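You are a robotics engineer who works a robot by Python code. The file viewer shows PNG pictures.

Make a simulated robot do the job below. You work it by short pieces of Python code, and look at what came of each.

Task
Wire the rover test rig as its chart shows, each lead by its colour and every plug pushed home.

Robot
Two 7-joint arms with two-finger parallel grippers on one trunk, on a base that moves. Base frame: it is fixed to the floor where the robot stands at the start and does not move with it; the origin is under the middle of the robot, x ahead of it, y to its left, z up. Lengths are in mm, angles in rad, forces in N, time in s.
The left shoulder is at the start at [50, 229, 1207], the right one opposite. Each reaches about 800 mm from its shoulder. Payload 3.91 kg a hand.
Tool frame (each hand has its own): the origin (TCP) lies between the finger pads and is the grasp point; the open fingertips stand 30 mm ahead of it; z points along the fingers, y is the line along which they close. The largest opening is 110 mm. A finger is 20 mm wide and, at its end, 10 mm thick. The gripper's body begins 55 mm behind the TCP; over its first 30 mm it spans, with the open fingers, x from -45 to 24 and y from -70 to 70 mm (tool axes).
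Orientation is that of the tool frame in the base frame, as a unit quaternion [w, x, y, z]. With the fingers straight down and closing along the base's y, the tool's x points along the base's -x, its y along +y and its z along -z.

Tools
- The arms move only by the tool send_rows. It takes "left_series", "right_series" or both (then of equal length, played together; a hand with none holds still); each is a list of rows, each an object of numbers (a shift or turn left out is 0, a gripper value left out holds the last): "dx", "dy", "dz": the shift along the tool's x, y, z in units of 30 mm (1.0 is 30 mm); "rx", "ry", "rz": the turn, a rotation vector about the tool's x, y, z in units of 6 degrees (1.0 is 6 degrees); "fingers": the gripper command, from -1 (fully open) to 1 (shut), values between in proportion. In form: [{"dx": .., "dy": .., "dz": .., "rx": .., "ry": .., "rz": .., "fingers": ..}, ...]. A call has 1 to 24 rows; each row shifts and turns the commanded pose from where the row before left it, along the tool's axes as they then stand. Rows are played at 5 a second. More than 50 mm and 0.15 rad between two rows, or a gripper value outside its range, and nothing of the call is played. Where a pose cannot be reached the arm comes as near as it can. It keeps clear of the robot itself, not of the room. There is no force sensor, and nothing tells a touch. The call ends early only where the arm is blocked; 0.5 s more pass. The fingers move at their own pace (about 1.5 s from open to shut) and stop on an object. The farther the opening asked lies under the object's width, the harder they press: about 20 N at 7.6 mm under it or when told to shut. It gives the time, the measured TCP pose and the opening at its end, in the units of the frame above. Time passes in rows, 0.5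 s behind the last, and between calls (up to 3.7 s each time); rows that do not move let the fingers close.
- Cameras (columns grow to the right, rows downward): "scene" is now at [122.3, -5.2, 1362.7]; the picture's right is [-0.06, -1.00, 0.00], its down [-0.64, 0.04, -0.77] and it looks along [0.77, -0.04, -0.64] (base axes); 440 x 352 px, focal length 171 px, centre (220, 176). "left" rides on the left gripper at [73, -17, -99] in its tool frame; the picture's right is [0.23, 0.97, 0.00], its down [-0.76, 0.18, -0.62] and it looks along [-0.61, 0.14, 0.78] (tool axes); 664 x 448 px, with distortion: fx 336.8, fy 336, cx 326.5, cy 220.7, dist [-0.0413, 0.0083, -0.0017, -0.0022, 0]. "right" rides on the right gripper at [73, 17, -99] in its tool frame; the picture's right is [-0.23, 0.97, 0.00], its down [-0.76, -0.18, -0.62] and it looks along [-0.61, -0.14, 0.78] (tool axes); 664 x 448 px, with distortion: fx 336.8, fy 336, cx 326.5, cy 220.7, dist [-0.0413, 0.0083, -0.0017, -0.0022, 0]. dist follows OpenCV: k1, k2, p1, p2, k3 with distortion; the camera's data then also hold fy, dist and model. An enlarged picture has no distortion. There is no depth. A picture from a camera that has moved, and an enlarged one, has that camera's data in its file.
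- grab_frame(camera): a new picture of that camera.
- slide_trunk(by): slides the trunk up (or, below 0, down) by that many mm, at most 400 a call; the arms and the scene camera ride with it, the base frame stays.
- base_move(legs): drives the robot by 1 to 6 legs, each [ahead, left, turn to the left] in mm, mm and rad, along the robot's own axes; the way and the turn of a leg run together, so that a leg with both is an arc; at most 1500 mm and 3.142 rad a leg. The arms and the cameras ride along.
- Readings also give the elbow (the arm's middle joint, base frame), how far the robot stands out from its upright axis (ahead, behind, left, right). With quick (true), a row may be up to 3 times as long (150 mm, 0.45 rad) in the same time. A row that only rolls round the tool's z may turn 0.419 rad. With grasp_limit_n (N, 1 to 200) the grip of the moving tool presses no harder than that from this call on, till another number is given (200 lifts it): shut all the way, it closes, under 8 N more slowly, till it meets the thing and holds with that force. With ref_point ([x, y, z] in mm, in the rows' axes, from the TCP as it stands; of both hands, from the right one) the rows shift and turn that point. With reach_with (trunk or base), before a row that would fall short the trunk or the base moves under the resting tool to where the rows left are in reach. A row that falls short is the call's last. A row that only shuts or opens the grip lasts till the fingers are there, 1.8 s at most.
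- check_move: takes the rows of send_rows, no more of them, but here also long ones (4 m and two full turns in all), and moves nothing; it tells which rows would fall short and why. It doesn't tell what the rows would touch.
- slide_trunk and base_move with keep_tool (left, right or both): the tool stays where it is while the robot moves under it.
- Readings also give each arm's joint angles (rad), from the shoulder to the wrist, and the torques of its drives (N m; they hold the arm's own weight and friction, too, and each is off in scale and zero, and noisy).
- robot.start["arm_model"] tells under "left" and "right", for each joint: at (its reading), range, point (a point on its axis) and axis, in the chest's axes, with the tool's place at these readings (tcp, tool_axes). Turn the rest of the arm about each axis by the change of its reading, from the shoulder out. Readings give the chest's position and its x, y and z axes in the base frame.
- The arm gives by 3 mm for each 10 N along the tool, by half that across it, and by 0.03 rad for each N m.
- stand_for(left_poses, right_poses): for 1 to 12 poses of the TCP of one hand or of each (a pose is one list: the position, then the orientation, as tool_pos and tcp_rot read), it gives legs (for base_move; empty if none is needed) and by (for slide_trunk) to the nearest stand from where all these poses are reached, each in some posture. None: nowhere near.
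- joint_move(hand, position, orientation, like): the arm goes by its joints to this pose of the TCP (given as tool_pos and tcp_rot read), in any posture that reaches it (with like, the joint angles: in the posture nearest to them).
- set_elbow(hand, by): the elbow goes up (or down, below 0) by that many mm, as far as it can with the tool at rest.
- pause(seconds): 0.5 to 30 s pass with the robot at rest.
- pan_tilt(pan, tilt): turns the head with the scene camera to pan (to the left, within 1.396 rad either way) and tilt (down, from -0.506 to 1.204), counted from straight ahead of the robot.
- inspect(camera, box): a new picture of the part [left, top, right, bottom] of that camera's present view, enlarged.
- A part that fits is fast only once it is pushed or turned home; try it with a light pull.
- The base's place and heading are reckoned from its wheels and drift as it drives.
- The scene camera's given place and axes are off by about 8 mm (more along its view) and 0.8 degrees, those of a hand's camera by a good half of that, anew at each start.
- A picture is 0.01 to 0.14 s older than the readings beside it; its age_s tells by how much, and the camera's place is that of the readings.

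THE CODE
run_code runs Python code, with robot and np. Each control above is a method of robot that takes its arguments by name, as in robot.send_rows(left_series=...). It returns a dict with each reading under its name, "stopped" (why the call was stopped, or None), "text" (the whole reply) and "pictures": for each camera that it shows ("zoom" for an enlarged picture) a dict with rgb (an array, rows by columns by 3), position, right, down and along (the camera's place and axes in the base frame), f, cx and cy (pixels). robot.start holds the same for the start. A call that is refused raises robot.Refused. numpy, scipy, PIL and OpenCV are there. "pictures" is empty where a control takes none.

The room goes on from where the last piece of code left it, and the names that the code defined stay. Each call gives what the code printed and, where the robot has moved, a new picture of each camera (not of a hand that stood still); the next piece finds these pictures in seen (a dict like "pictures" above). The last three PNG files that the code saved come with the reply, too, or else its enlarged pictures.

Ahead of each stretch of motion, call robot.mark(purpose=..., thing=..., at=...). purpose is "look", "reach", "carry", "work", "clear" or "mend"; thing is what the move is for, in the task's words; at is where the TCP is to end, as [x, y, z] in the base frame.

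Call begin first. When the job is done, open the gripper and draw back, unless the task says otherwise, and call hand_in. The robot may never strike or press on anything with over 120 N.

Request:
begin()

```text
The code runs in /workdir/runs/start0.
time: 0.0
left_tool_pos: [526.8, 214.1, 934.3]
left_tcp_rot: [0.0, 0.001, 1.0, 0.0]
left_gripper_width: 110.1
left_joint angles: [0.799, 0.36, -0.515, 1.44, 0.672, -1.997, 0.468]
left_joint torques: [12.97, 1.58, 2.4, 5.42, 0.06, 0.08, -0.06]
left_elbow: [271.2, 328.7, 1015.8]
right_tool_pos: [374.5, -179.7, 1034.2]
right_tcp_rot: [0.001, 0.0, 1.0, -0.001]
right_gripper_width: 109.7
right_joint angles: [1.107, 0.785, -0.969, 2.136, -1.719, 1.957, -1.918]
right_joint torques: [8.19, 2.12, 3.43, 0.4, 0.04, -0.04, -0.2]
right_elbow: [259.9, -434.7, 1110.6]
trunk travel left (down, up): [-427.0, 76.0]
robot x, y, heading: [-1.8, 0.9, -0.001]
stands out: [574.0, 295.0, 399.0, 507.0]
chest position: [0.9, 0.2, 1206.3]
chest axes: [[1.0, 0.0, 0.0], [0.0, 1.0, 0.0], [0.0, 0.0, 1.0]]
head pan, tilt: [-0.056, 0.696]
at 0 s; pictures: scene, right, left
```

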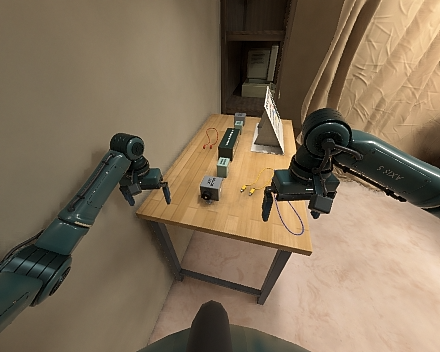

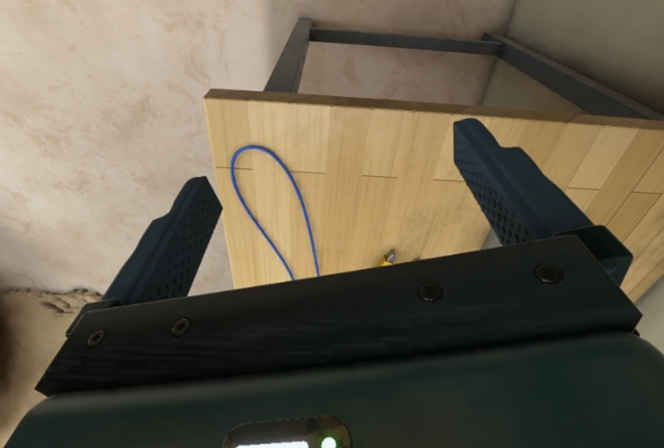

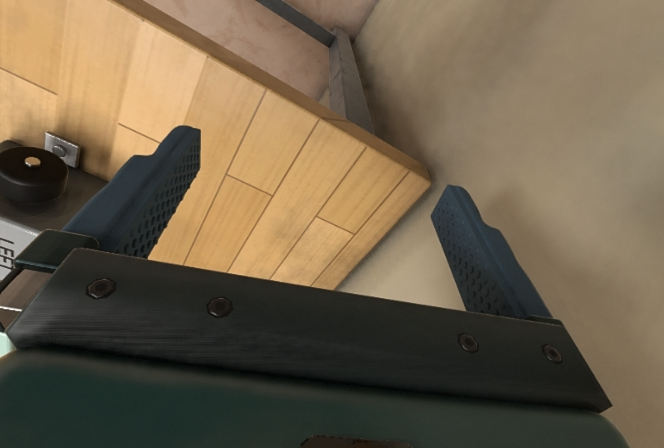

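```python
import json
from PIL import Image
print(robot.start.keys())
print({k:v for k,v in robot.start.items() if k not in ('pictures','text')})
for k,v in robot.start['pictures'].items():
    print(k,{a:b for a,b in v.items() if a!='rgb'})
r=robot.inspect(camera='scene',box=[180,80,320,250])
z=r['pictures']['zoom']; print({a:b for a,b in z.items() if a!='rgb'}, z['rgb'].shape)
Image.fromarray(z['rgb']).save('a.png')
r=robot.inspect(camera='scene',box=[195,100,285,172])
Image.fromarray(r['pictures']['zoom']['rgb']).save('b.png')
r=robot.inspect(camera='scene',box=[190,150,280,222])
Image.fromarray(r['pictures']['zoom']['rgb']).save('c.png')
```

```text
dict_keys(['stopped', 'text', 'time', 'left_tool_pos', 'left_tcp_rot', 'left_gripper_width', 'left_joint angles', 'left_joint torques', 'left_elbow', 'right_tool_pos', 'right_tcp_rot', 'right_gripper_width', 'right_joint angles', 'right_joint torques', 'right_elbow', 'trunk travel left (down, up)', 'robot x, y, heading', 'stands out', 'chest position', 'chest axes', 'head pan, tilt', 'pictures', 'arm_model'])
{'stopped': None, 'time': 0.0, 'left_tool_pos': [526.8, 214.1, 934.3], 'left_tcp_rot': [0.0, 0.001, 1.0, 0.0], 'left_gripper_width': 110.1, 'left_joint angles': [0.799, 0.36, -0.515, 1.44, 0.672, -1.997, 0.468], 'left_joint torques': [12.97, 1.58, 2.4, 5.42, 0.06, 0.08, -0.06], 'left_elbow': [271.2, 328.7, 1015.8], 'right_tool_pos': [374.5, -179.7, 1034.2], 'right_tcp_rot': [0.001, 0.0, 1.0, -0.001], 'right_gripper_width': 109.7, 'right_joint angles': [1.107, 0.785, -0.969, 2.136, -1.719, 1.957, -1.918], 'right_joint torques': [8.19, 2.12, 3.43, 0.4, 0.04, -0.04, -0.2], 'right_elbow': [259.9, -434.7, 1110.6], 'trunk travel left (down, up)': [-427.0, 76.0], 'robot x, y, heading': [-1.8, 0.9, -0.001], 'stands out': [574.0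, 295.0, 399.0, 507.0], 'chest position': [0.9, 0.2, 1206.3], 'chest axes': [[1.0, 0.0, 0.0], [0.0, 1.0, 0.0], [0.0, 0.0, 1.0]], 'head pan, tilt': [-0.056, 0.696], 'arm_model': {'left': {'at': [0.79971, 0.36024, -0.51522, 1.44007, 0.67248, -1.99718, 0.46845], 'range': [[-1.15192, 2.96706], [-0.40143, 2.56563], [-2.56563, 2.56563], [0.03491, 2.51327], [-2.86234, 2.86234], [-2.00713, 2.00713], [-3.00197, 3.00197]], 'point': [[50.0, 164.6, 0.0], [50.0, 229.0, 0.0], [112.4, 261.8, -60.7], [272.7, 329.1, -192.1], [362.0, 297.8, -166.7], [527.7, 213.9, -82.3], [527.8, 213.9, -137.3]], 'axis': [[0.0, -1.0, 0.0], [0.697, 0.0, 0.7171], [-0.6711, -0.3525, 0.6522], [-0.1234, -0.8144, -0.5671], [-0.8123, 0.4111, -0.4137], [-0.4516, -0.8922, 0.0], [-0.0001, 0.0, 1.0]], 'slides': [False, False, False, False, False, False, False], 'tcp': [527.8, 213.9, -272.3], 'tool_axes': [[-1.0, 0.0001, -0.0001], [0.0001, 1.0, 0.0], [0.0001, 0.0, -1.0]]}, 'right': {'at': [1.10584, 0.78487, -0.96918, 2.13611, -1.71897, 1.95704, -1.91812], 'range': [[-1.15192, 2.96706], [-0.40143, 2.56563], [-2.56563, 2.56563], [0.03491, 2.51327], [-2.86234, 2.86234], [-2.00713, 2.00713], [-3.00197, 3.00197]], 'point': [[50.0, -164.6, 0.0], [50.0, -229.0, 0.0], [108.8, -294.7, -29.5], [261.5, -436.4, -93.4], [310.8, -358.5, -60.0], [375.1, -180.8, 16.8], [375.1, -180.8, -38.2]], 'axis': [[0.0, -1.0, 0.0], [-0.4483, 0.0, -0.8939], [0.6324, -0.7067, -0.3172], [0.012, -0.4005, 0.9162], [0.3154, 0.8711, 0.3766], [-0.9403, 0.3404, 0.0001], [-0.0001, -0.0001, -1.0]], 'slides': [False, False, False, False, False, False, False], 'tcp': [375.1, -180.8, -173.2], 'tool_axes': [[-1.0, -0.0001, 0.0001], [-0.0001, 1.0, -0.0001], [-0.0001, -0.0001, -1.0]]}}}
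scene {'position': array([ 122.3,   -5.2, 1362.7]), 'right': array([-0.0556, -0.9985,  0.    ]), 'down': array([-0.64  ,  0.0356, -0.7675]), 'along': array([ 0.7663, -0.0427, -0.641 ]), 'f': 171.3, 'cx': 220.0, 'cy': 176.0, 'age_s': 0.047}
right {'position': array([ 301.7, -162.2, 1131.3]), 'right': array([0.2271, 0.9739, 0.0018]), 'down': array([ 0.7613, -0.1787,  0.6233]), 'along': array([ 0.6074, -0.1402, -0.7819]), 'f': 336.8, 'cx': 326.5, 'cy': 220.7, 'fy': 336.0, 'dist': array([-0.0413,  0.0083, -0.0017, -0.0022,  0.    ]), 'model': 'radial', 'age_s': 0.017}
left {'position': array([ 454.5,  197.2, 1033.1]), 'right': array([-2.270e-01,  9.739e-01, -2.000e-04]), 'down': array([0.7612, 0.1776, 0.6238]), 'along': array([ 0.6075,  0.1414, -0.7816]), 'f': 336.8, 'cx': 326.5, 'cy': 220.7, 'fy': 336.0, 'dist': array([-0.0413,  0.0083, -0.0017, -0.0022,  0.    ]), 'model': 'radial', 'age_s': 0.018}
{'position': array([ 122.3,   -5.2, 1362.7]), 'right': array([-0.0556, -0.9985,  0.    ]), 'down': array([-0.64  ,  0.0356, -0.7675]), 'along': array([ 0.7663, -0.0427, -0.641 ]), 'f': 354.7, 'cx': 157.9, 'cy': 198.8, 'age_s': 0.047} (352, 440, 3)
at 0 s; pictures: a.png, b.png, c.png
```

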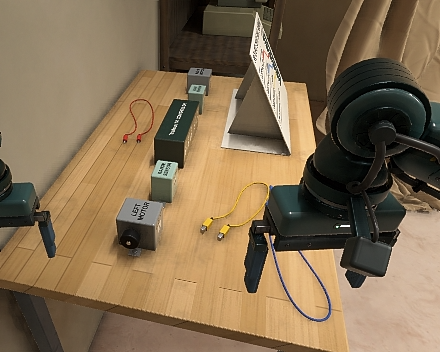

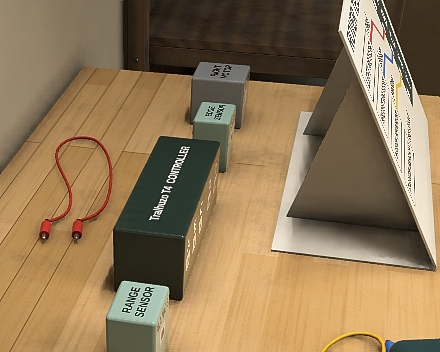

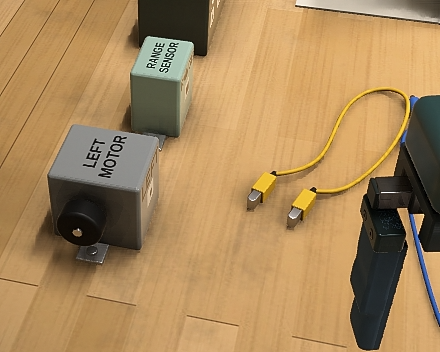

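```python
import cv2
from scipy.spatial.transform import Rotation as Rot
def ray(p,u,v):
    if 'dist' in p and p.get('dist') is not None:
        K=np.array([[p['f'],0,p['cx']],[0,p.get('fy',p['f']),p['cy']],[0,0,1]])
        x,y=cv2.undistortPoints(np.array([[[u,v]]],float),K,np.array(p['dist'],float))[0,0]
    else:
        x=(u-p['cx'])/p['f']; y=(v-p['cy'])/p.get('fy',p['f'])
    d=np.array(p['along'])+x*np.array(p['right'])+y*np.array(p['down'])
    return np.array(p['position'],float),d/np.linalg.norm(d)
def onz(p,u,v,z):
    o,d=ray(p,u,v); return o+d*(z-o[2])/d[2]
def tri(*obs):
    A=np.zeros((3,3));b=np.zeros(3);rs=[]
    for p,u,v in obs:
        o,d=ray(p,u,v);M=np.eye(3)-np.outer(d,d);A+=M;b+=M@o;rs.append((o,M))
    X=np.linalg.solve(A,b)
    return X,[round(float(np.linalg.norm(M@(X-o))),1) for o,M in rs]
def proj(p,X):
    X=np.array(X,float)-p['position']
    c=np.array([X@p['right'],X@p['down'],X@p['along']])
    x,y=c[0]/c[2],c[1]/c[2]
    if p.get('dist') is not None:
        k1,k2,p1,p2,k3=p['dist'];r2=x*x+y*y;s=1+k1*r2+k2*r2*r2+k3*r2**3
        x,y=x*s+2*p1*x*y+p2*(r2+2*x*x),y*s+p1*(r2+2*y*y)+2*p2*x*y
    return np.array([p['cx']+p['f']*x,p['cy']+p.get('fy',p['f'])*y])
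P0=robot.start['pictures']
S=P0['scene']
print(tri((S,312,252),(P0['right'],205,97)))
print(tri((S,137,213),(P0['left'],431,183)))
print(tri((S,298,234),(P0['right'],252,147)))
for uv in [(312,252),(137,213),(292,120),(213,113),(251,151),(283,154),(210,200),(226,160)]:
    print(uv,onz(S,*uv,750).round())
Image.fromarray(S['rgb']).resize((1320,1056),Image.LANCZOS).save('a.png')
r=robot.inspect(camera='scene',box=[245,80,305,160])
Image.fromarray(r['pictures']['zoom']['rgb']).save('b.png')
```

```text
(array([ 364.40147052, -291.01025354,  847.85662133]), [10.4, 10.4])
(array([574.886146  , 307.78279048, 805.61055751]), [2.8, 2.8])
(array([ 384.44401323, -238.3163523 ,  922.48406411]), [7.1, 7.1])
(312, 252) [ 405. -357.  750.]
(137, 213) [620. 336. 750.]
(292, 120) [1618. -750.  750.]
(213, 113) [1837.  -31.  750.]
(251, 151) [1106. -270.  750.]
(283, 154) [1058. -473.  750.]
(210, 200) [679.  12. 750.]
(226, 160) [1009.  -92.  750.]
at 0 s; pictures: a.png, b.png
```

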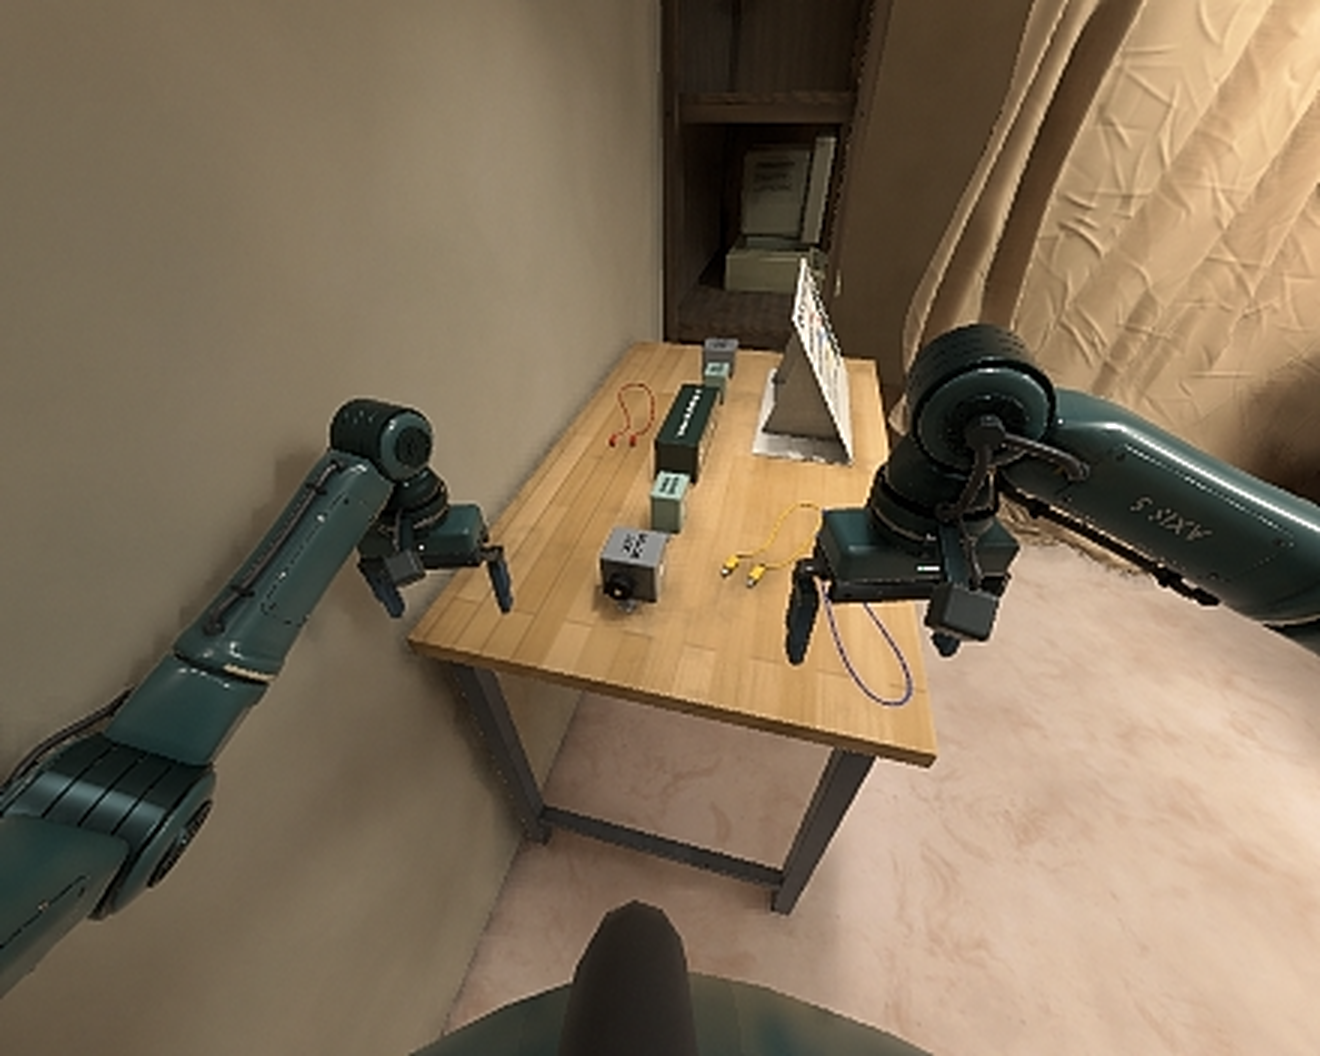

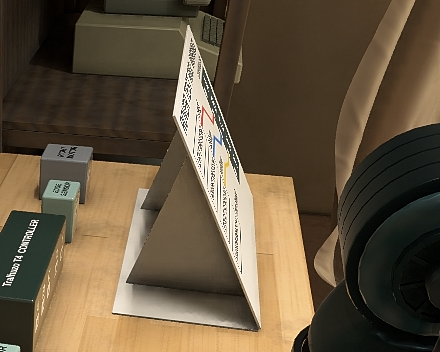

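```python
robot.mark(purpose='look',thing='floor in front of the table',at=robot.start['right_tool_pos'])
r=robot.pan_tilt(pan=-1.1,tilt=0.75)
print(r['text'])
```

```text
time: 1.7
left_tool_pos: [526.8, 214.1, 934.3]
left_tcp_rot: [0.0, 0.001, 1.0, 0.0]
left_gripper_width: 110.1
left_joint angles: [0.799, 0.36, -0.515, 1.44, 0.672, -1.997, 0.468]
left_joint torques: [13.0, 1.78, 2.42, 5.32, 0.05, 0.08, -0.11]
left_elbow: [271.2, 328.7, 1015.8]
right_tool_pos: [374.5, -179.7, 1034.2]
right_tcp_rot: [0.001, 0.0, 1.0, -0.001]
right_gripper_width: 109.7
right_joint angles: [1.107, 0.785, -0.969, 2.136, -1.719, 1.957, -1.918]
right_joint torques: [8.3, 1.83, 3.94, 0.41, 0.04, -0.06, -0.23]
right_elbow: [259.9, -434.7, 1110.6]
trunk travel left (down, up): [-427.0, 76.0]
robot x, y, heading: [-1.8, 0.9, -0.001]
stands out: [574.0, 295.0, 399.0, 507.0]
chest position: [0.9, 0.2, 1206.3]
chest axes: [[1.0, 0.0, 0.0], [0.0, 1.0, 0.0], [0.0, 0.0, 1.0]]
head pan, tilt: [-1.1, 0.749]
at 2 s; pictures: scene
```

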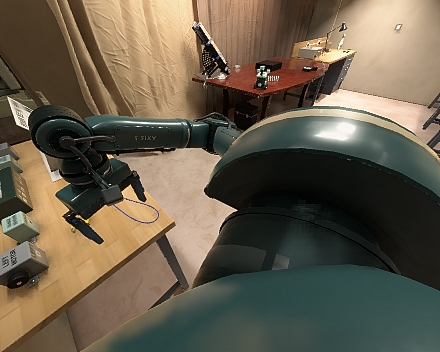

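```python
S2=seen['scene']
Image.fromarray(S2['rgb']).resize((1320,1056),Image.LANCZOS).save('a.png')
print(tri((S,312,252),(S2,175,224)))
print(tri((S,297,234.5),(S2,158,216)))
for uv in [(226,117),(262,118),(200,150),(300,105),(160,150)]:
    print(uv,onz(S2,*uv,0).round())
for uv in [(181,280.5),(261.5,304),(340,177),(360,186),(420,205),(300,143)]:
    print(uv,onz(S,*uv,0).round())
r=robot.inspect(camera='scene',box=[150,20,370,170])
Image.fromarray(r['pictures']['zoom']['rgb']).save('b.png')
```

```text
(array([ 347.47723115, -289.31666924,  859.32894612]), [6.9, 6.9])
(array([ 452.34174351, -307.76975835,  796.09749982]), [2.2, 2.2])
(226, 117) [ 1361. -2860.     0.]
(262, 118) [  755. -3121.     0.]
(200, 150) [ 1222. -1729.     0.]
(300, 105) [  229. -4096.     0.]
(160, 150) [ 1718. -1477.     0.]
(181, 280.5) [600. 248.  -0.]
(261.5, 304) [ 430. -295.    0.]
(340, 177) [ 1650. -1572.     0.]
(360, 186) [ 1480. -1707.     0.]
(420, 205) [ 1171. -2131.     0.]
(300, 143) [ 2509. -1431.     0.]
at 2 s; pictures: a.png, b.png
```

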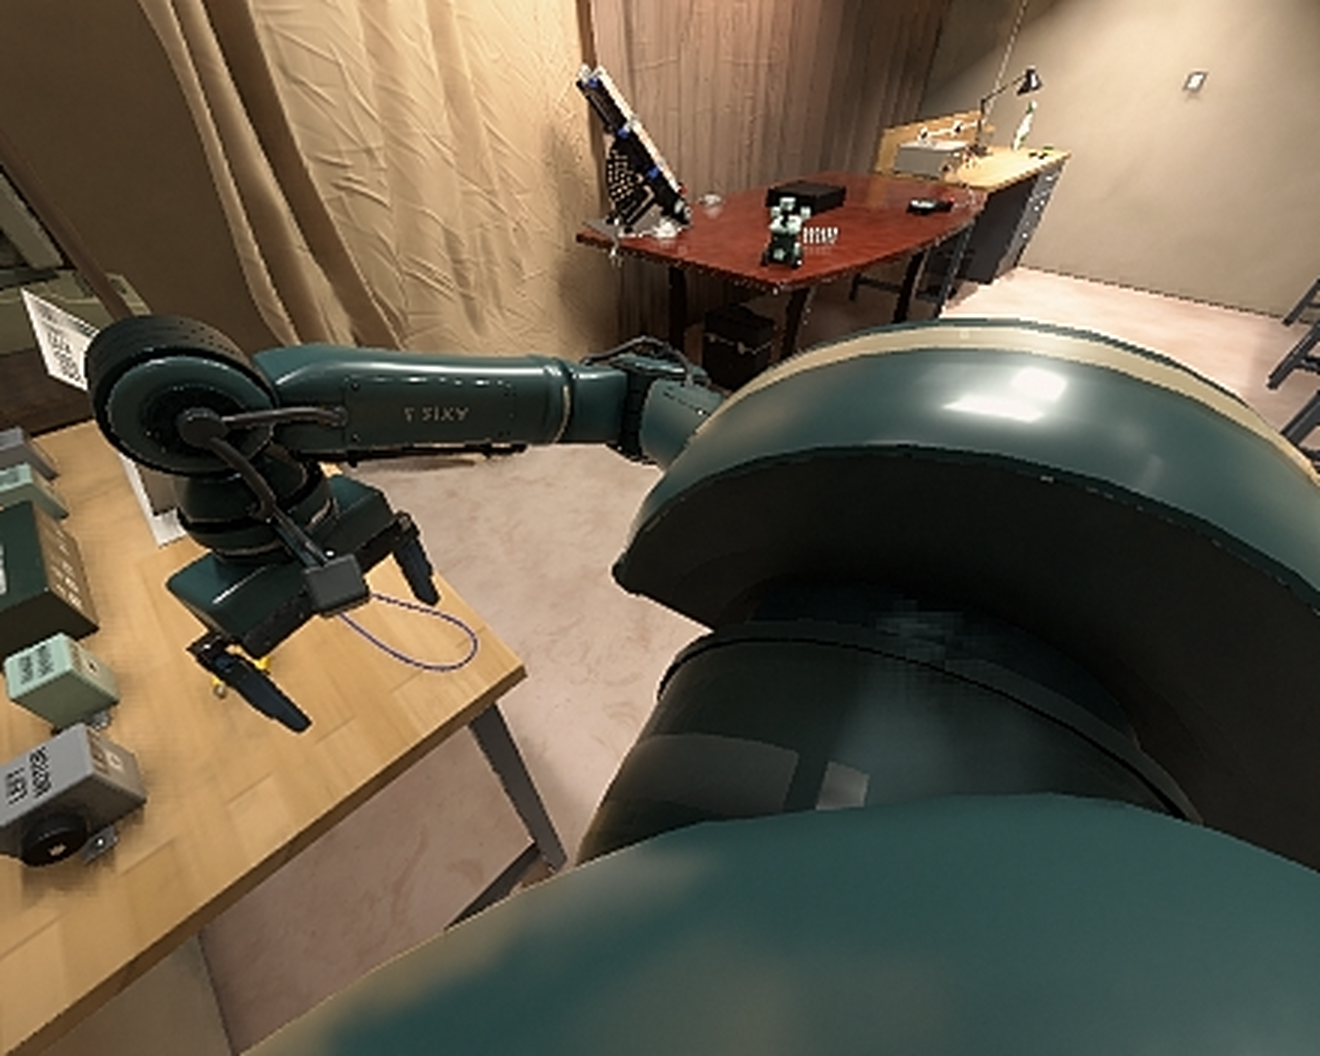

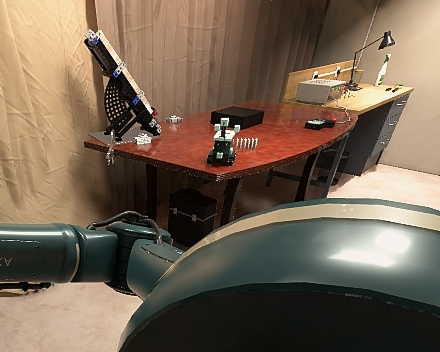

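```python
def leg_to(cur,goal):
    x,y,h=cur; X,Y,H=goal; th=H-h
    d=np.array([[np.cos(h),np.sin(h)],[-np.sin(h),np.cos(h)]])@np.array([X-x,Y-y])
    if abs(th)>1e-6:
        V=np.array([[np.sin(th),-(1-np.cos(th))],[1-np.cos(th),np.sin(th)]])/th
        d=np.linalg.solve(V,d)
    return [float(d[0]),float(d[1]),float(th)]
legs=[leg_to((-1.8,0.9,0),(-45,-470,0)),leg_to((-45,-470,0),(450,-865,0.72))]
print(legs)
robot.mark(purpose='look',thing='chart and rig sockets',at=[705,-357,934])
r=robot.base_move(legs=legs)
print(r['text'])
r=robot.pan_tilt(pan=0.05,tilt=0.65)
last=r
```

```text
[[-43.2, -470.9, 0.0], [331.2289318548384, -555.9867233993155, 0.72]]
time: 11.5
left_tool_pos: [716.5, -381.0, 932.4]
left_tcp_rot: [-0.001, -0.351, 0.936, 0.001]
left_gripper_width: 110.1
left_joint angles: [0.799, 0.36, -0.515, 1.44, 0.672, -1.997, 0.468]
left_joint torques: [12.95, 1.77, 2.37, 5.4, 0.04, 0.11, -0.11]
left_elbow: [450.6, -460.4, 1017.1]
right_tool_pos: [862.0, -779.1, 1032.3]
right_tcp_rot: [0.0, -0.351, 0.936, 0.0]
right_gripper_width: 109.7
right_joint angles: [1.107, 0.785, -0.969, 2.136, -1.719, 1.957, -1.918]
right_joint torques: [8.77, 2.24, 3.74, 0.04, 0.0, -0.04, -0.16]
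right_elbow: [943.5, -1045.9, 1112.8]
trunk travel left (down, up): [-427.0, 76.0]
robot x, y, heading: [461.3, -885.3, 0.719]
stands out: [574.0, 295.0, 399.0, 507.0]
chest position: [460.6, -888.7, 1207.0]
chest axes: [[0.7537, 0.6572, -0.0003], [-0.6572, 0.7537, 0.0003], [0.0004, 0.0, 1.0]]
head pan, tilt: [-1.1, 0.749]
at 13 s; pictures: scene, right, left
```

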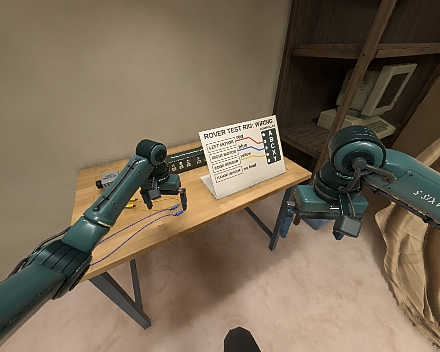

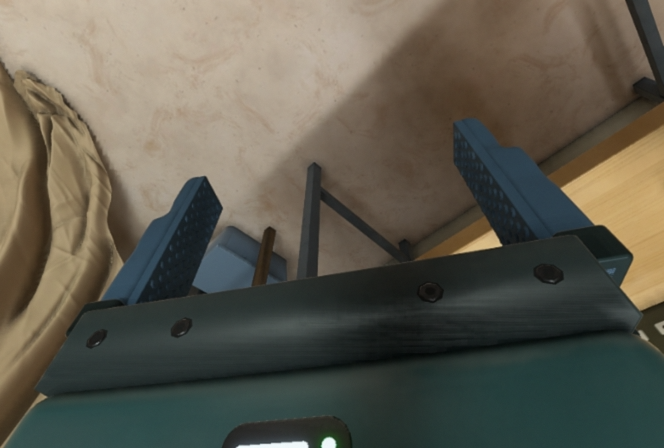

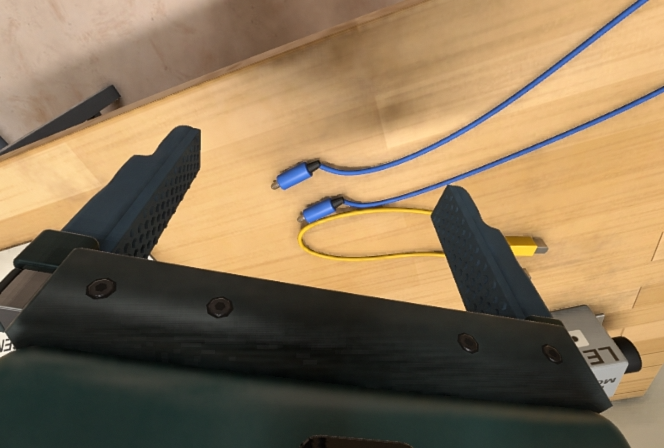

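```python
PA=dict(seen)
def zoom(cam,box,name=None,up=2):
    z=robot.inspect(camera=cam,box=[int(b) for b in box])['pictures']['zoom']
    if name:
        im=Image.fromarray(z['rgb'])
        if up!=1: im=im.resize((im.width*up,im.height*up),Image.LANCZOS)
        im.save(name)
    return z
zA1=zoom('scene',[192,112,297,200],'a.png')
zA2=zoom('scene',[150,130,223,188],'b.png')
zA3=zoom('left',[250,140,380,240],'c.png',1)
```

```text
at 13 s; pictures: a.png, b.png, c.png
```

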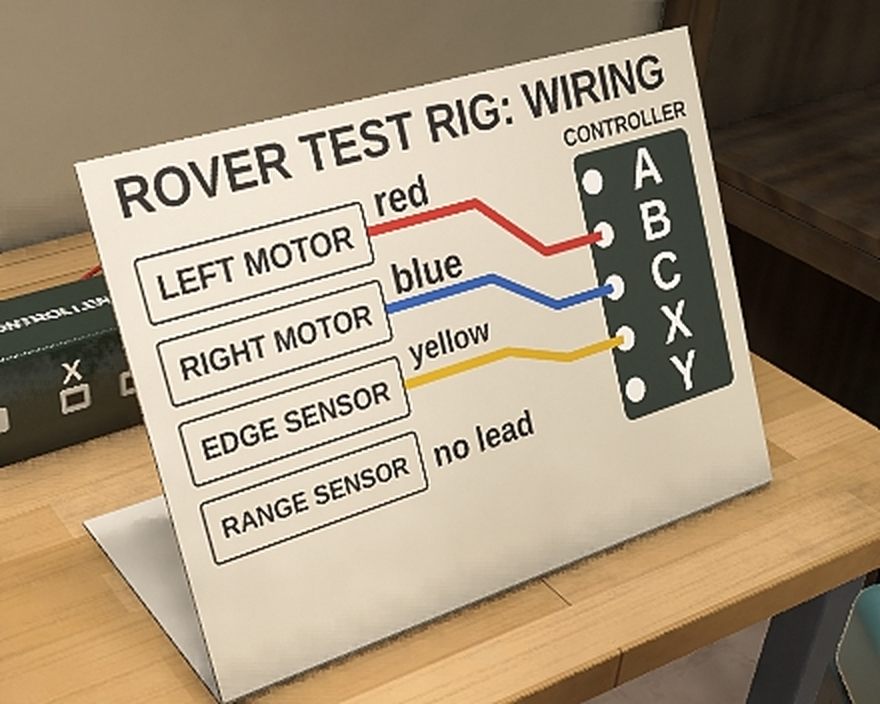

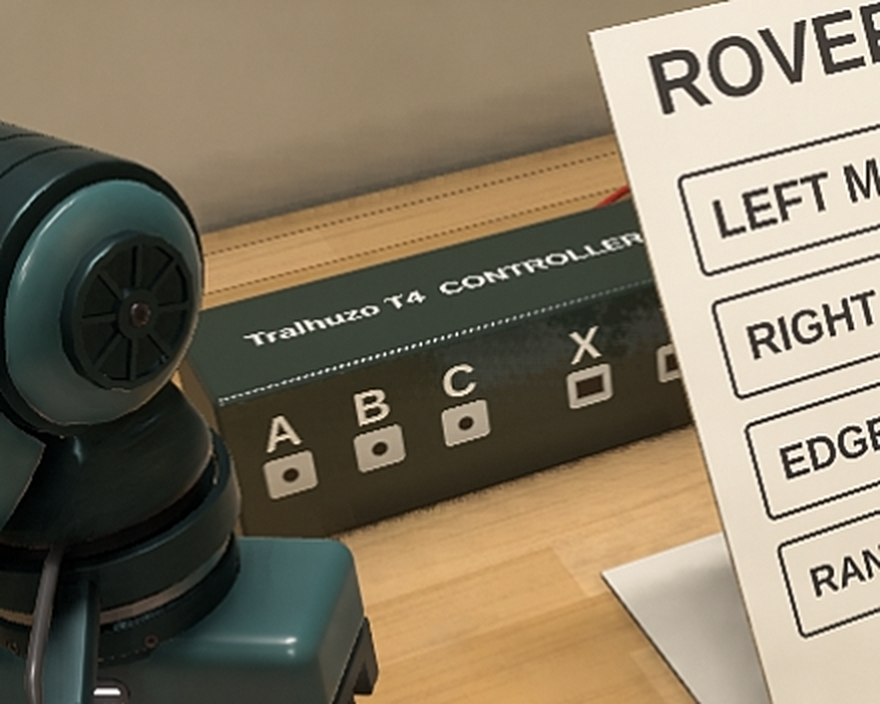

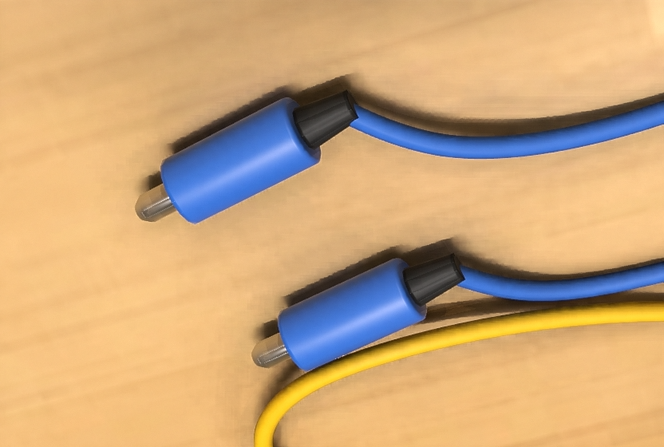

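```python
zA4=zoom('scene',[135,178,208,236],'a.png')
zA5=zoom('scene',[70,150,160,222],'b.png')
zA6=zoom('scene',[60,105,320,313],'c.png',3)
```

```text
at 13 s; pictures: a.png, b.png, c.png
```

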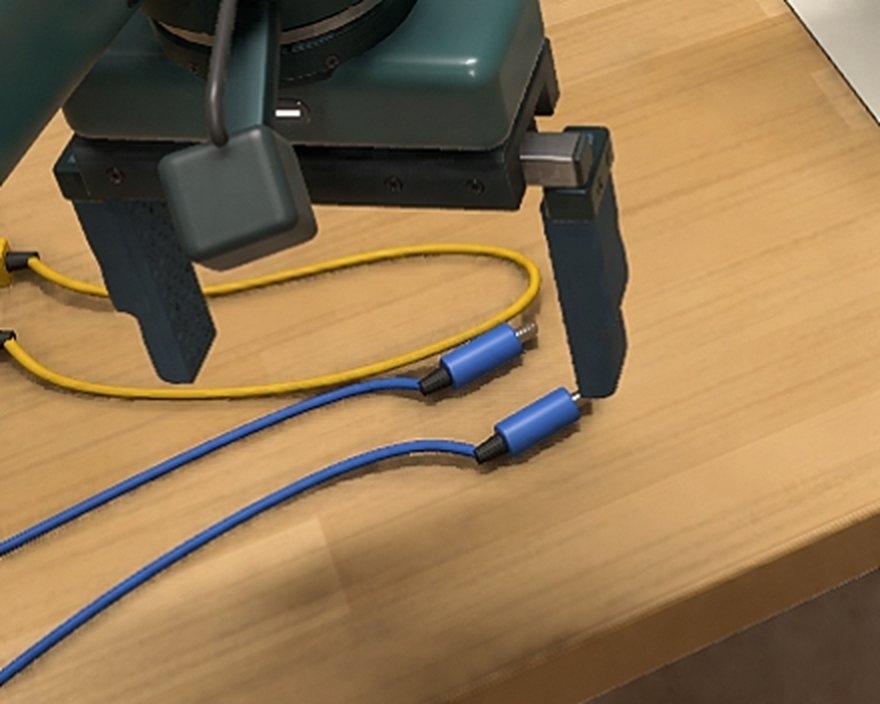

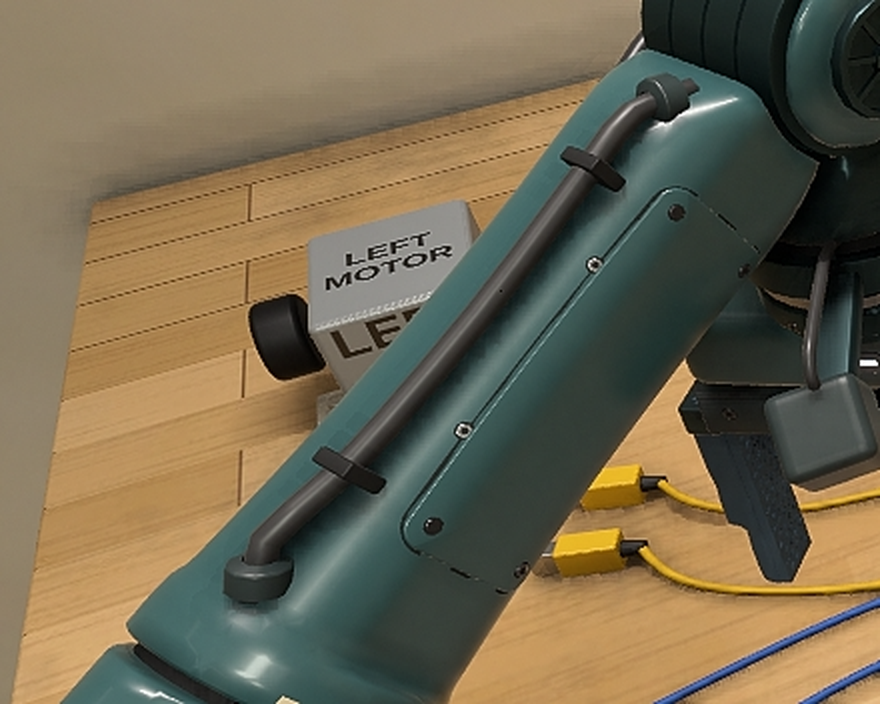

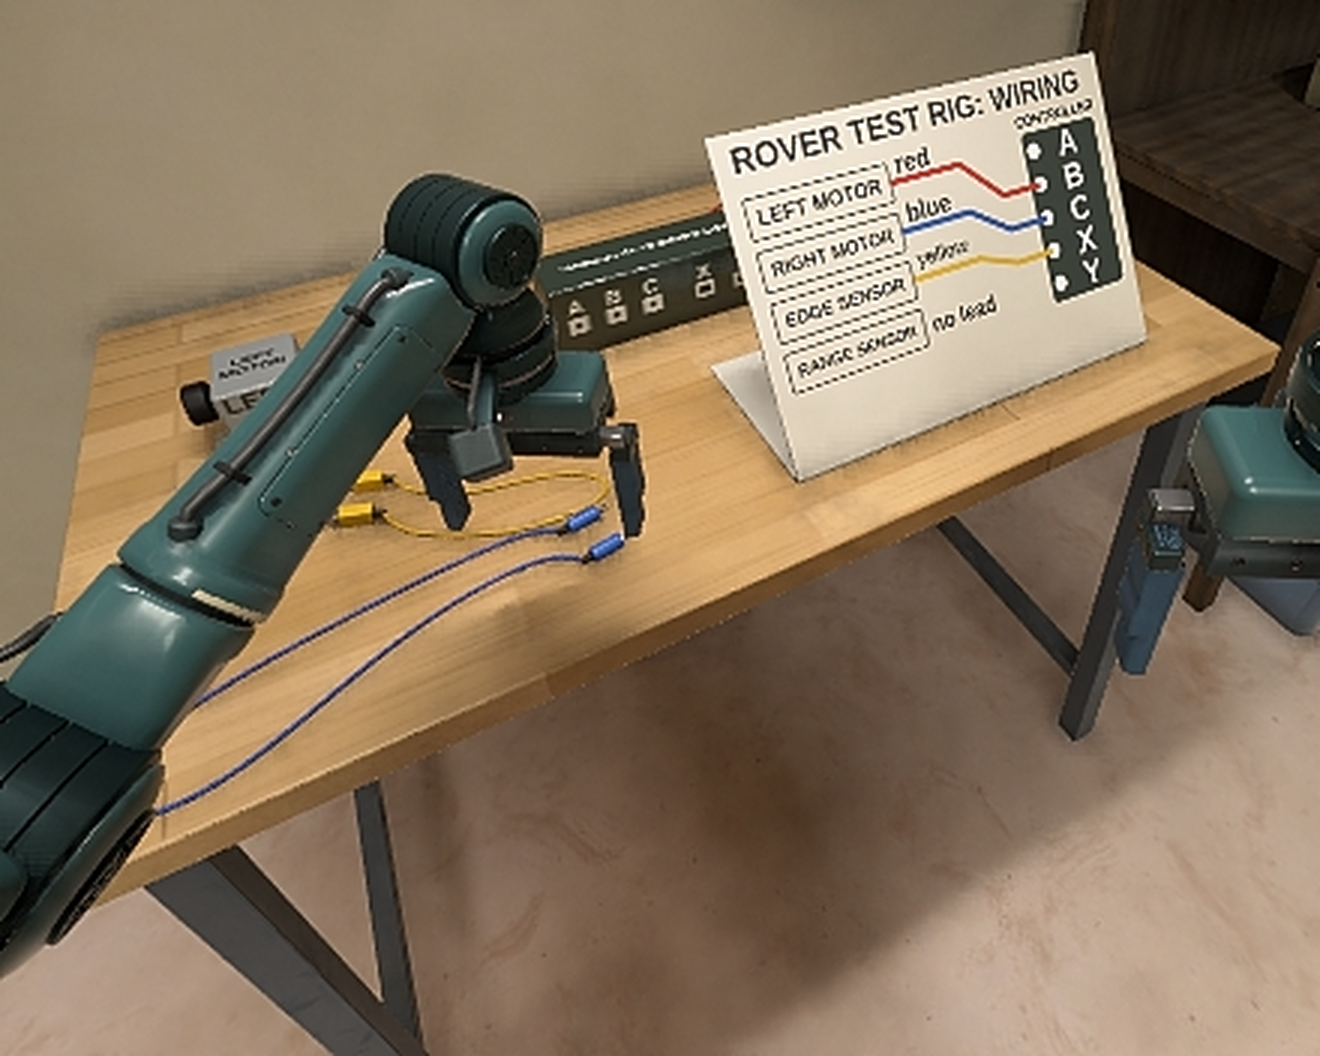

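```python
print(tri((zA4,477/2,456/2),(zA3,355,105)))
print(tri((zA4,421/2,384/2),(zA3,461,267)))
def mkzoom(p,box,sc):
    q=dict(p); q['f']=p['f']*sc; q['cx']=(p['cx']-box[0])*sc; q['cy']=(p['cy']-box[1])*sc; return q
Zb=mkzoom(S,[195,100],440/90); Zc=mkzoom(S,[190,150],440/90); Zch=mkzoom(S,[275-50,80],352/80)
print('chart bl',tri((Zb,435,268),(zA1,221/2,702/2)))
print('chart back l',tri((Zb,271,250),(zA1,82/2,524/2)))
print('chart tl',tri((Zb,337,30),(zA1,76/2,163/2)))
print('chart tr',tri((Zch,190,26),(zA1,687/2,27/2)))
print('ctrl top front left',tri((Zb,186,235),(zA2,218/2,402/2)))
print('ctrl bot front left',tri((Zb,182,299),(zA2,248/2,560/2)))
print('table back left',tri((S,137,213),(zA5,94/2,204/2)))
print('table front right',tri((S,292,120),(zA6,1279/3,351/3)))
print('LM top back left',tri((Zc,47,178),(zA5,309/2,240/2)))
print('LM top front left',tri((Zc,142,187),(zA5,312/2,332/2)))
print('yellow boot near',tri((Zc,315,189),(zA5,645/2,547/2)))
print('yellow boot far',tri((Zc,275,172),(zA5,663/2,483/2)))
```

```text
(array([ 754.72754583, -342.01097233,  802.52637106]), [2.5, 2.5])
(array([ 755.70274961, -308.5869482 ,  812.152633  ]), [2.8, 2.8])
chart bl (array([ 932.60627891, -418.84272524,  824.56584351]), [1.4, 1.4])
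chart back l (array([ 988.56714867, -235.80257743,  820.4494015 ]), [1.9, 1.9])
chart tl (array([ 978.77769469, -270.87562845, 1082.78471478]), [2.6, 2.6])
chart tr (array([1373.60884751, -399.32991675, 1088.57580588]), [0.9, 0.9])
ctrl top front left (array([ 891.10965711, -116.60637916,  902.23943705]), [2.4, 2.4])
ctrl bot front left (array([ 889.50896702, -116.06946795,  820.68952473]), [2.6, 2.6])
table back left (array([568.71663282, 300.73466209, 811.82746851]), [0.7, 0.7])
table front right (array([1411.53020139, -648.77942438,  830.94756856]), [3.4, 3.4])
LM top back left (array([630.94343559,  48.64143132, 884.27381477]), [1.5, 1.5])
LM top front left (array([609.6594945 , -30.0159654 , 887.54193718]), [3.6, 3.6])
yellow boot near (array([ 667.77065063, -192.16213697,  822.1328461 ]), [2.2, 2.2])
yellow boot far (array([ 691.55722311, -159.29831748,  822.34693186]), [2.9, 2.9])
at 13 s; pictures: none, as the robot has not moved
```

```python
ang=np.radians(-18.0)
U=np.array([np.cos(ang),np.sin(ang),0]);W=np.array([-np.sin(ang),np.cos(ang),0]);Zv=np.array([0,0,1.])
C0=np.array([370,-310.6,0.])
def T(X): X=np.array(X,float)-C0; return np.array([X@U,X@W,X[2]])
def B(t): return C0+t[0]*U+t[1]*W+t[2]*Zv
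def show(n,X): print(n,T(X).round(0))
zt=820
for n,uv in dict(gus1_bot=(288,217),gus1_front=(415,233),gus2_bot=(303,134),base_bl=(271,250),base_br=(300,111),front_l=(435,268),
   edge_bot_front_l=(226,173),rm_bot_front_l=(240,128),ctrl_bot_fl=(182,299),ctrl_bot_bl=(116,293),red1_tip=(44,241),red1_boot=(50,218),red2_tip=(75,241),red2_boot=(80,218),red_loop=(80,138),tbl_br=(82,68)).items():
    show(n,onz(Zb,*uv,zt+(8 if 'red' in n else 0)))
for n,uv in dict(ctrl_top_fr=(219,141),ctrl_top_br=(162,136),ctrl_top_fl=(186,235),ctrl_top_bl=(114,229)).items(): show(n,onz(Zb,*uv,902))
for h in (880,890):
  for n,uv in dict(edge_fl=(227,124),edge_fr=(236,105),edge_bl=(193,121),rm_fl=(243,84),rm_fr=(249,64),rm_bl=(191,78),range_fr=(168,287),range_fl=(156,327)).items(): show(n+str(h),onz(Zb,*uv,h))
def onplane(p,u,v,axis,val):
    o,d=ray(p,u,v); a={'u':U,'w':W}[axis]; s=(val-(o-C0)@a)/(d@a); return o+s*d
for n,uv in dict(A=(291,475),B=(380,449),C=(466,423),X=(590,386)).items(): show(n,onplane(zA2,uv[0]/2,uv[1]/2,'w',345))
ug=T(onz(Zb,288,217,zt))[0]
show('gus top',onplane(Zb,352,75,'u',ug))
show('shelf leg',onz(zA6,1197/3,608/3,0)); show('table leg r',onz(zA6,1075/3,738/3,0))
show('robot',[461.3,-885.3,0]); show('left tcp',last['left_tool_pos']); show('right tcp',last['right_tool_pos'])
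for uv in [(285,230),(310,226),(400,290),(380,215),(440,335)]: show(str(uv),onz(PA['scene'],*uv,0))
for uv in [(294,56),(293,130),(375,58),(340,125)]: show('shelf'+str(uv),onplane(PA['scene'],*uv,'u',1250))
```

```text
gus1_bot [656. 252. 820.]
gus1_front [656.  93. 820.]
gus2_bot [917. 257. 820.]
base_bl [569. 263. 820.]
base_br [1005.  271.  820.]
front_l [578.  70. 820.]
edge_bot_front_l [758. 350. 820.]
rm_bot_front_l [915. 354. 820.]
ctrl_bot_fl [439. 347. 820.]
ctrl_bot_bl [431. 423. 820.]
red1_tip [506. 534. 828.]
red1_boot [561. 545. 828.]
red2_tip [515. 497. 828.]
red2_boot [571. 508. 828.]
red_loop [800. 578. 828.]
tbl_br [1098.  666.  820.]
ctrl_top_fr [680. 353. 902.]
ctrl_top_br [676. 427. 902.]
ctrl_top_fl [440. 347. 902.]
ctrl_top_bl [433. 425. 902.]
edge_fl880 [786. 358. 880.]
edge_fr880 [855. 356. 880.]
edge_bl880 [784. 406. 880.]
rm_fl880 [938. 358. 880.]
rm_fr880 [1025.  362.  880.]
rm_bl880 [942. 440. 880.]
range_fr880 [371. 351. 880.]
range_fl880 [302. 347. 880.]
edge_fl890 [763. 355. 890.]
edge_fr890 [831. 353. 890.]
edge_bl890 [761. 402. 890.]
rm_fl890 [912. 355. 890.]
rm_fr890 [997. 359. 890.]
rm_bl890 [916. 435. 890.]
range_fr890 [357. 348. 890.]
range_fl890 [289. 345. 890.]
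A [458. 345. 855.]
B [498. 345. 856.]
C [538. 345. 857.]
X [598. 345. 859.]
gus top [ 656.  203. 1010.]
shelf leg [1449.  150.    0.]
table leg r [1069.   59.    0.]
robot [ 264. -518.    0.]
left tcp [351.  40. 932.]
right tcp [ 613. -294. 1032.]
(285, 230) [1314.  155.    0.]
(310, 226) [1557.   75.    0.]
(400, 290) [1664. -591.    0.]
(380, 215) [2296. -168.    0.]
(440, 335) [1589. -817.    0.]
shelf(294, 56) [1250.  433. 1321.]
shelf(293, 130) [1250.  309.  929.]
shelf(375, 58) [1250.   22. 1329.]
shelf(340, 125) [1250.   44. 1051.]
at 13 s; pictures: none, as the robot has not moved
```

```python
from scipy.optimize import least_squares
AM=robot.start['arm_model']
def fk(hand,q):
    m=AM[hand]; R=np.eye(3); t=np.zeros(3); pts=[]
    for i in range(7):
        p=np.array(m['point'][i]); a=np.array(m['axis'][i]); a=a/np.linalg.norm(a)
        pts.append(R@p+t)
        Ri=Rot.from_rotvec(a*(q[i]-m['at'][i])).as_matrix()
        t=R@(p-Ri@p)+t; R=R@Ri
    return R@np.array(m['tcp'])+t, R@np.array(m['tool_axes']).T, pts
def Rz(a): return Rot.from_rotvec([0,0,a]).as_matrix()
def q2R(q): return Rot.from_quat([q[1],q[2],q[3],q[0]]).as_matrix()
def R2q(R): x,y,z,w=Rot.from_matrix(R).as_quat(); return [float(w),float(x),float(y),float(z)]
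def toolR(d,lean=0.0):
    """d: horizontal base-frame direction in which the plug points (tool -x); lean>0: wrist leans towards d"""
    d=np.array(d,float); d[2]=0; d/=np.linalg.norm(d)
    x=-d; z=np.array([0,0,-1.]); y=np.cross(z,x)
    R=np.column_stack([x,y,z])
    return R@Rot.from_rotvec([0,lean,0]).as_matrix()
print(toolR([1,0,0],0.2).round(2))
def ik_all(hand,pos,R,base,zc,n=36):
    """all swivels; base=(x,y,h), zc chest height"""
    Rb=Rz(base[2]); o=np.array([base[0],base[1],zc])
    p=Rb.T@(np.array(pos)-o); Rl=Rb.T@R
    m=AM[hand]; rg=np.array(m['range'])
    out=[]
    rs=np.random.RandomState(0)
    q0=np.array(m['at'])
    sh=np.array(m['point'][1]); wr=p-190*Rl[:,2]
    ax=wr-sh; L=np.linalg.norm(ax)
    if L>608: return out
    ax/=L; e1=np.array([0,0,-1.])-ax*(-ax[2]); e1/=np.linalg.norm(e1); e2=np.cross(ax,e1)*(1 if hand=='left' else -1)
    q=q0.copy()
    for s in np.radians(np.arange(0,181,15)):
        dv=np.cos(s)*e1+np.sin(s)*e2
        def f(q):
            a,b,pts=fk(hand,q); e=pts[3]-sh; e=e-ax*(e@ax); e/=np.linalg.norm(e)+1e-9
            return np.r_[a-p,200*Rot.from_matrix(b@Rl.T).as_rotvec(),30*(e-dv)]
        r=least_squares(f,np.clip(q,rg[:,0]+1e-3,rg[:,1]-1e-3),bounds=(rg[:,0],rg[:,1]),max_nfev=40)
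        if np.abs(r.fun).max()<2:
            q=r.x; pts=fk(hand,q)[2]
            out.append((round(np.degrees(s)),q.copy(),Rb@pts[3]+o,Rb@pts[5]+o))
    return out
def segdist_chart(a,b):
    best=1e9
    for s in np.linspace(0,1,31):
        t=T(a+s*(b-a)); u=np.clip(t[0],567,995)
        p0=np.array([71,820.]);p1=np.array([230,1085.]); v=p1-p0; k=np.clip((t[1:]-p0)@v/(v@v),0,1)
        best=min(best,np.hypot(t[0]-u,np.linalg.norm(t[1:]-p0-k*v)))
    return best
def stand(u,w,phi): 
    b=B([u,w,0]); return (b[0],b[1],np.radians(72-phi))
print(fk('left',last['left_joint angles'])[0])
for st in [(700,-260,50),(750,-230,70)]:
    print(st)
    for s,q,e,wr in ik_all('left',B([955,310,878]),toolR(W),stand(*st),1280):
        print(s,q.round(2),T(e).round(),round(segdist_chart(e,wr)))
```

```text
[[-0.98  0.   -0.2 ]
 [ 0.    1.    0.  ]
 [ 0.2   0.   -0.98]]
[ 527.69524881  213.8700751  -272.61293114]
(700, -260, 50)
0 [ 0.69  0.05  0.07  0.99 -0.   -1.68  0.79] [ 742.   98. 1054.] 2
15 [ 0.7   0.18 -0.17  0.99  0.24 -1.67  0.91] [ 720.  123. 1058.] 0
30 [ 0.73  0.29 -0.41  0.99  0.48 -1.62  1.03] [ 702.  148. 1070.] 2
45 [ 0.8   0.4  -0.66  0.99  0.71 -1.55  1.14] [ 689.  172. 1089.] 0
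60 [ 0.89  0.48 -0.93  0.99  0.94 -1.46  1.22] [ 682.  193. 1113.] 13
75 [ 1.02  0.54 -1.23  0.99  1.16 -1.35  1.29] [ 681.  211. 1141.] 34
90 [ 1.16  0.57 -1.53  0.99  1.37 -1.23  1.33] [ 687.  223. 1172.] 50
105 [ 1.3   0.55 -1.84  0.99  1.6  -1.1   1.34] [ 699.  228. 1202.] 60
120 [ 1.43  0.5  -2.14  0.99  1.84 -0.98  1.32] [ 716.  228. 1231.] 64
135 [ 1.54  0.42 -2.41  0.99  2.11 -0.86  1.25] [ 737.  220. 1255.] 65
(750, -230, 70)
0 [ 0.22  0.14  0.55  1.66 -0.   -1.92  0.65] [779.  81. 985.] 0
15 [ 0.13  0.31  0.39  1.66  0.24 -1.89  0.86] [738. 117. 992.] 1
30 [ 0.07  0.49  0.23  1.66  0.47 -1.82  1.05] [ 703.  156. 1010.] 1
45 [ 0.03  0.67  0.07  1.66  0.68 -1.72  1.22] [ 679.  195. 1040.] 1
60 [ 0.04  0.86 -0.11  1.66  0.86 -1.58  1.36] [ 665.  232. 1078.] 5
75 [ 0.12  1.05 -0.36  1.66  1.03 -1.42  1.47] [ 663.  264. 1123.] 51
90 [ 0.35  1.21 -0.75  1.66  1.18 -1.25  1.56] [ 673.  290. 1171.] 75
105 [ 0.9   1.3  -1.46  1.66  1.33 -1.06  1.63] [ 695.  306. 1219.] 79
120 [ 1.53  1.25 -2.24  1.66  1.48 -0.87  1.67] [ 726.  312. 1263.] 80
135 [ 1.76  1.15 -2.57  1.65  1.59 -0.75  1.67] [ 751.  311. 1288.] 80
at 13 s; pictures: none, as the robot has not moved
```

```python
zf1=zoom('left',[110,110,240,198],'a.png',1)
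zf2=zoom('left',[400,170,560,278],'b.png',1)
zf3=zoom('left',[500,280,664,390],'c.png',1)
Rl=q2R(last['left_tcp_rot']); pl=np.array(last['left_tool_pos'])
print('cam in tool',Rl.T@(zf1['position']-pl), (Rl.T@np.column_stack([zf1['right'],zf1['down'],zf1['along']])).round(4))
for z in (zf1,zf2): print({a:b for a,b in z.items() if a!='rgb'})
for x in (-10,10):
  for y in (55,65):
    print(x,y,proj(zf1,pl+Rl@[x,-y,30]).round(),proj(zf2,pl+Rl@[x,y,30]).round())
```

```text
cam in tool [  72.06797985  -18.31044432 -100.16318639] [[ 0.228  -0.761  -0.6074]
 [ 0.9737  0.1799  0.1401]
 [ 0.0027 -0.6233  0.782 ]]
{'position': array([ 674.2, -442.3, 1032.7]), 'right': array([-8.120e-01,  5.837e-01,  1.000e-04]), 'down': array([0.4567, 0.6352, 0.6229]), 'along': array([ 0.3635,  0.5058, -0.7823]), 'f': 1678.4, 'cx': 1094.8, 'cy': 560.3, 'age_s': 0.034}
{'position': array([ 674.2, -442.3, 1032.7]), 'right': array([-8.120e-01,  5.837e-01,  1.000e-04]), 'down': array([0.4567, 0.6352, 0.6229]), 'along': array([ 0.3635,  0.5058, -0.7823]), 'f': 1349.0, 'cx': -295.5, 'cy': 208.4, 'age_s': 0.034}
-10 55 [475. 271.] [146. 163.]
-10 65 [356. 247.] [223. 178.]
10 55 [476.  54.] [223.  22.]
10 65 [347.  26.] [305.  40.]
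at 13 s; pictures: a.png, b.png, c.png
```

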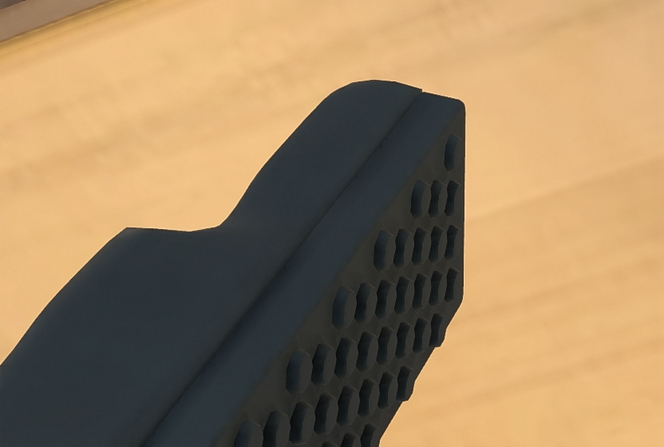

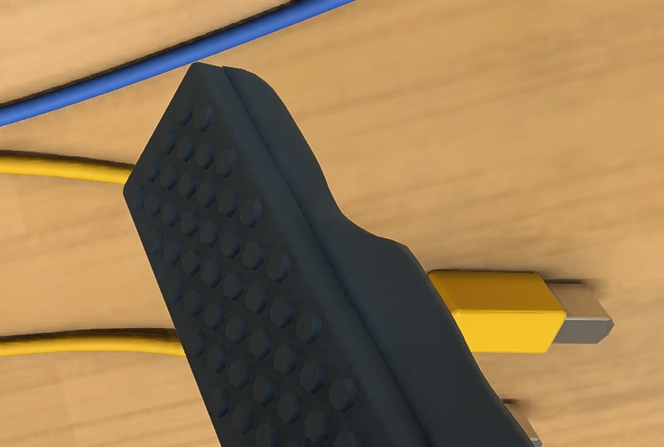

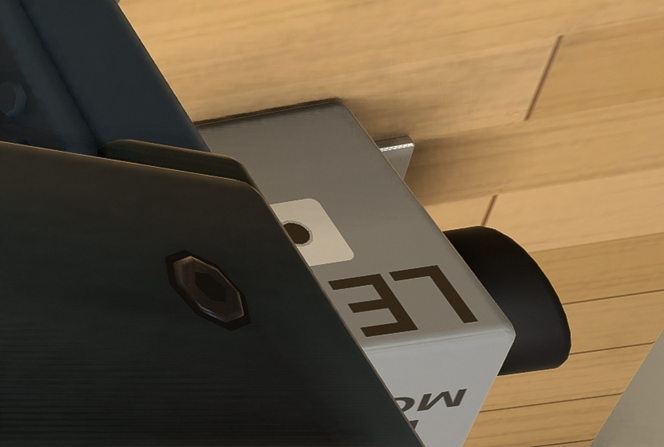

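```python
def chestpose(r): return np.array(r['chest position']),np.array(r['chest axes']).T
for nm,r,P in (('start',robot.start,P0),('now',last,PA)):
  for h in ('left','right'):
    R=q2R(r[h+'_tcp_rot']); p=np.array(r[h+'_tool_pos']); c=P[h]
    cp,cR=chestpose(r); a,b,_=fk(h,r[h+'_joint angles'])
    print(nm,h,'cam',c['position'],'in tool',(R.T@(c['position']-p)).round(1),'fk-read',(cR@a+cp-p).round(1),'cam in fk tool',((cR@b).T@(c['position']-(cR@a+cp))).round(1))
    x,y,hd=r['robot x, y, heading']; print('    cam in robot',(Rz(hd).T@(c['position']-[x,y,0])).round(1), 'tcp in robot',(Rz(hd).T@(p-[x,y,0])).round(1))
    print('    ',((cR@b).T@np.column_stack([c['right'],c['down'],c['along']])).T.round(4).tolist())
g=robot.grab_frame(camera='left'); print(g['text']); print(g.keys())
print(robot.check_move(left_series=[{'dz':-1}])['text'])
```

```text
start left cam [ 454.5  197.2 1033.1] in tool [ 72.3 -17.  -98.8] fk-read [ 1.8 -0.  -0.6] cam in fk tool [ 74.1 -16.9 -99.4]
    cam in robot [ 456.1  196.8 1033.1] tcp in robot [528.4 213.7 934.3]
     [[0.2273, 0.9738, 0.0003], [-0.761, 0.1779, -0.624], [-0.6076, 0.1416, 0.7815]]
start right cam [ 301.7 -162.2 1131.3] in tool [ 72.6  17.3 -97.3] fk-read [ 1.8 -1.  -0.7] cam in fk tool [ 74.5  18.4 -97.9]
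    cam in robot [ 303.7 -162.8 1131.3] tcp in robot [ 376.5 -180.2 1034.2]
     [[-0.2268, 0.974, -0.0015], [-0.7621, -0.1785, -0.6224], [-0.6065, -0.14, 0.7826]]
now left cam [ 674.2 -442.3 1032.7] in tool [  72.1  -18.3 -100.2] fk-read [1.3 0.3 1.9] cam in fk tool [ 73.1 -18.  -98.3]
    cam in robot [ 452.   193.2 1032.7] tcp in robot [524.  211.7 932.5]
     [[0.2287, 0.9735, -0.0], [-0.7615, 0.1789, -0.6231], [-0.6065, 0.1425, 0.7822]]
now right cam [ 795.2 -812.5 1131.8] in tool [ 72.1  18.6 -99.4] fk-read [0.3 0.8 1.8] cam in fk tool [ 72.7  18.2 -97.7]
    cam in robot [ 299.3 -165.1 1131.8] tcp in robot [ 371.4 -183.8 1032.4]
     [[-0.2269, 0.9739, -0.0], [-0.762, -0.1776, -0.6227], [-0.6066, -0.1413, 0.7824]]
taken
dict_keys(['stopped', 'text', 'taken', 'pictures'])
every row is in reach
at 13 s; pictures: scene
```

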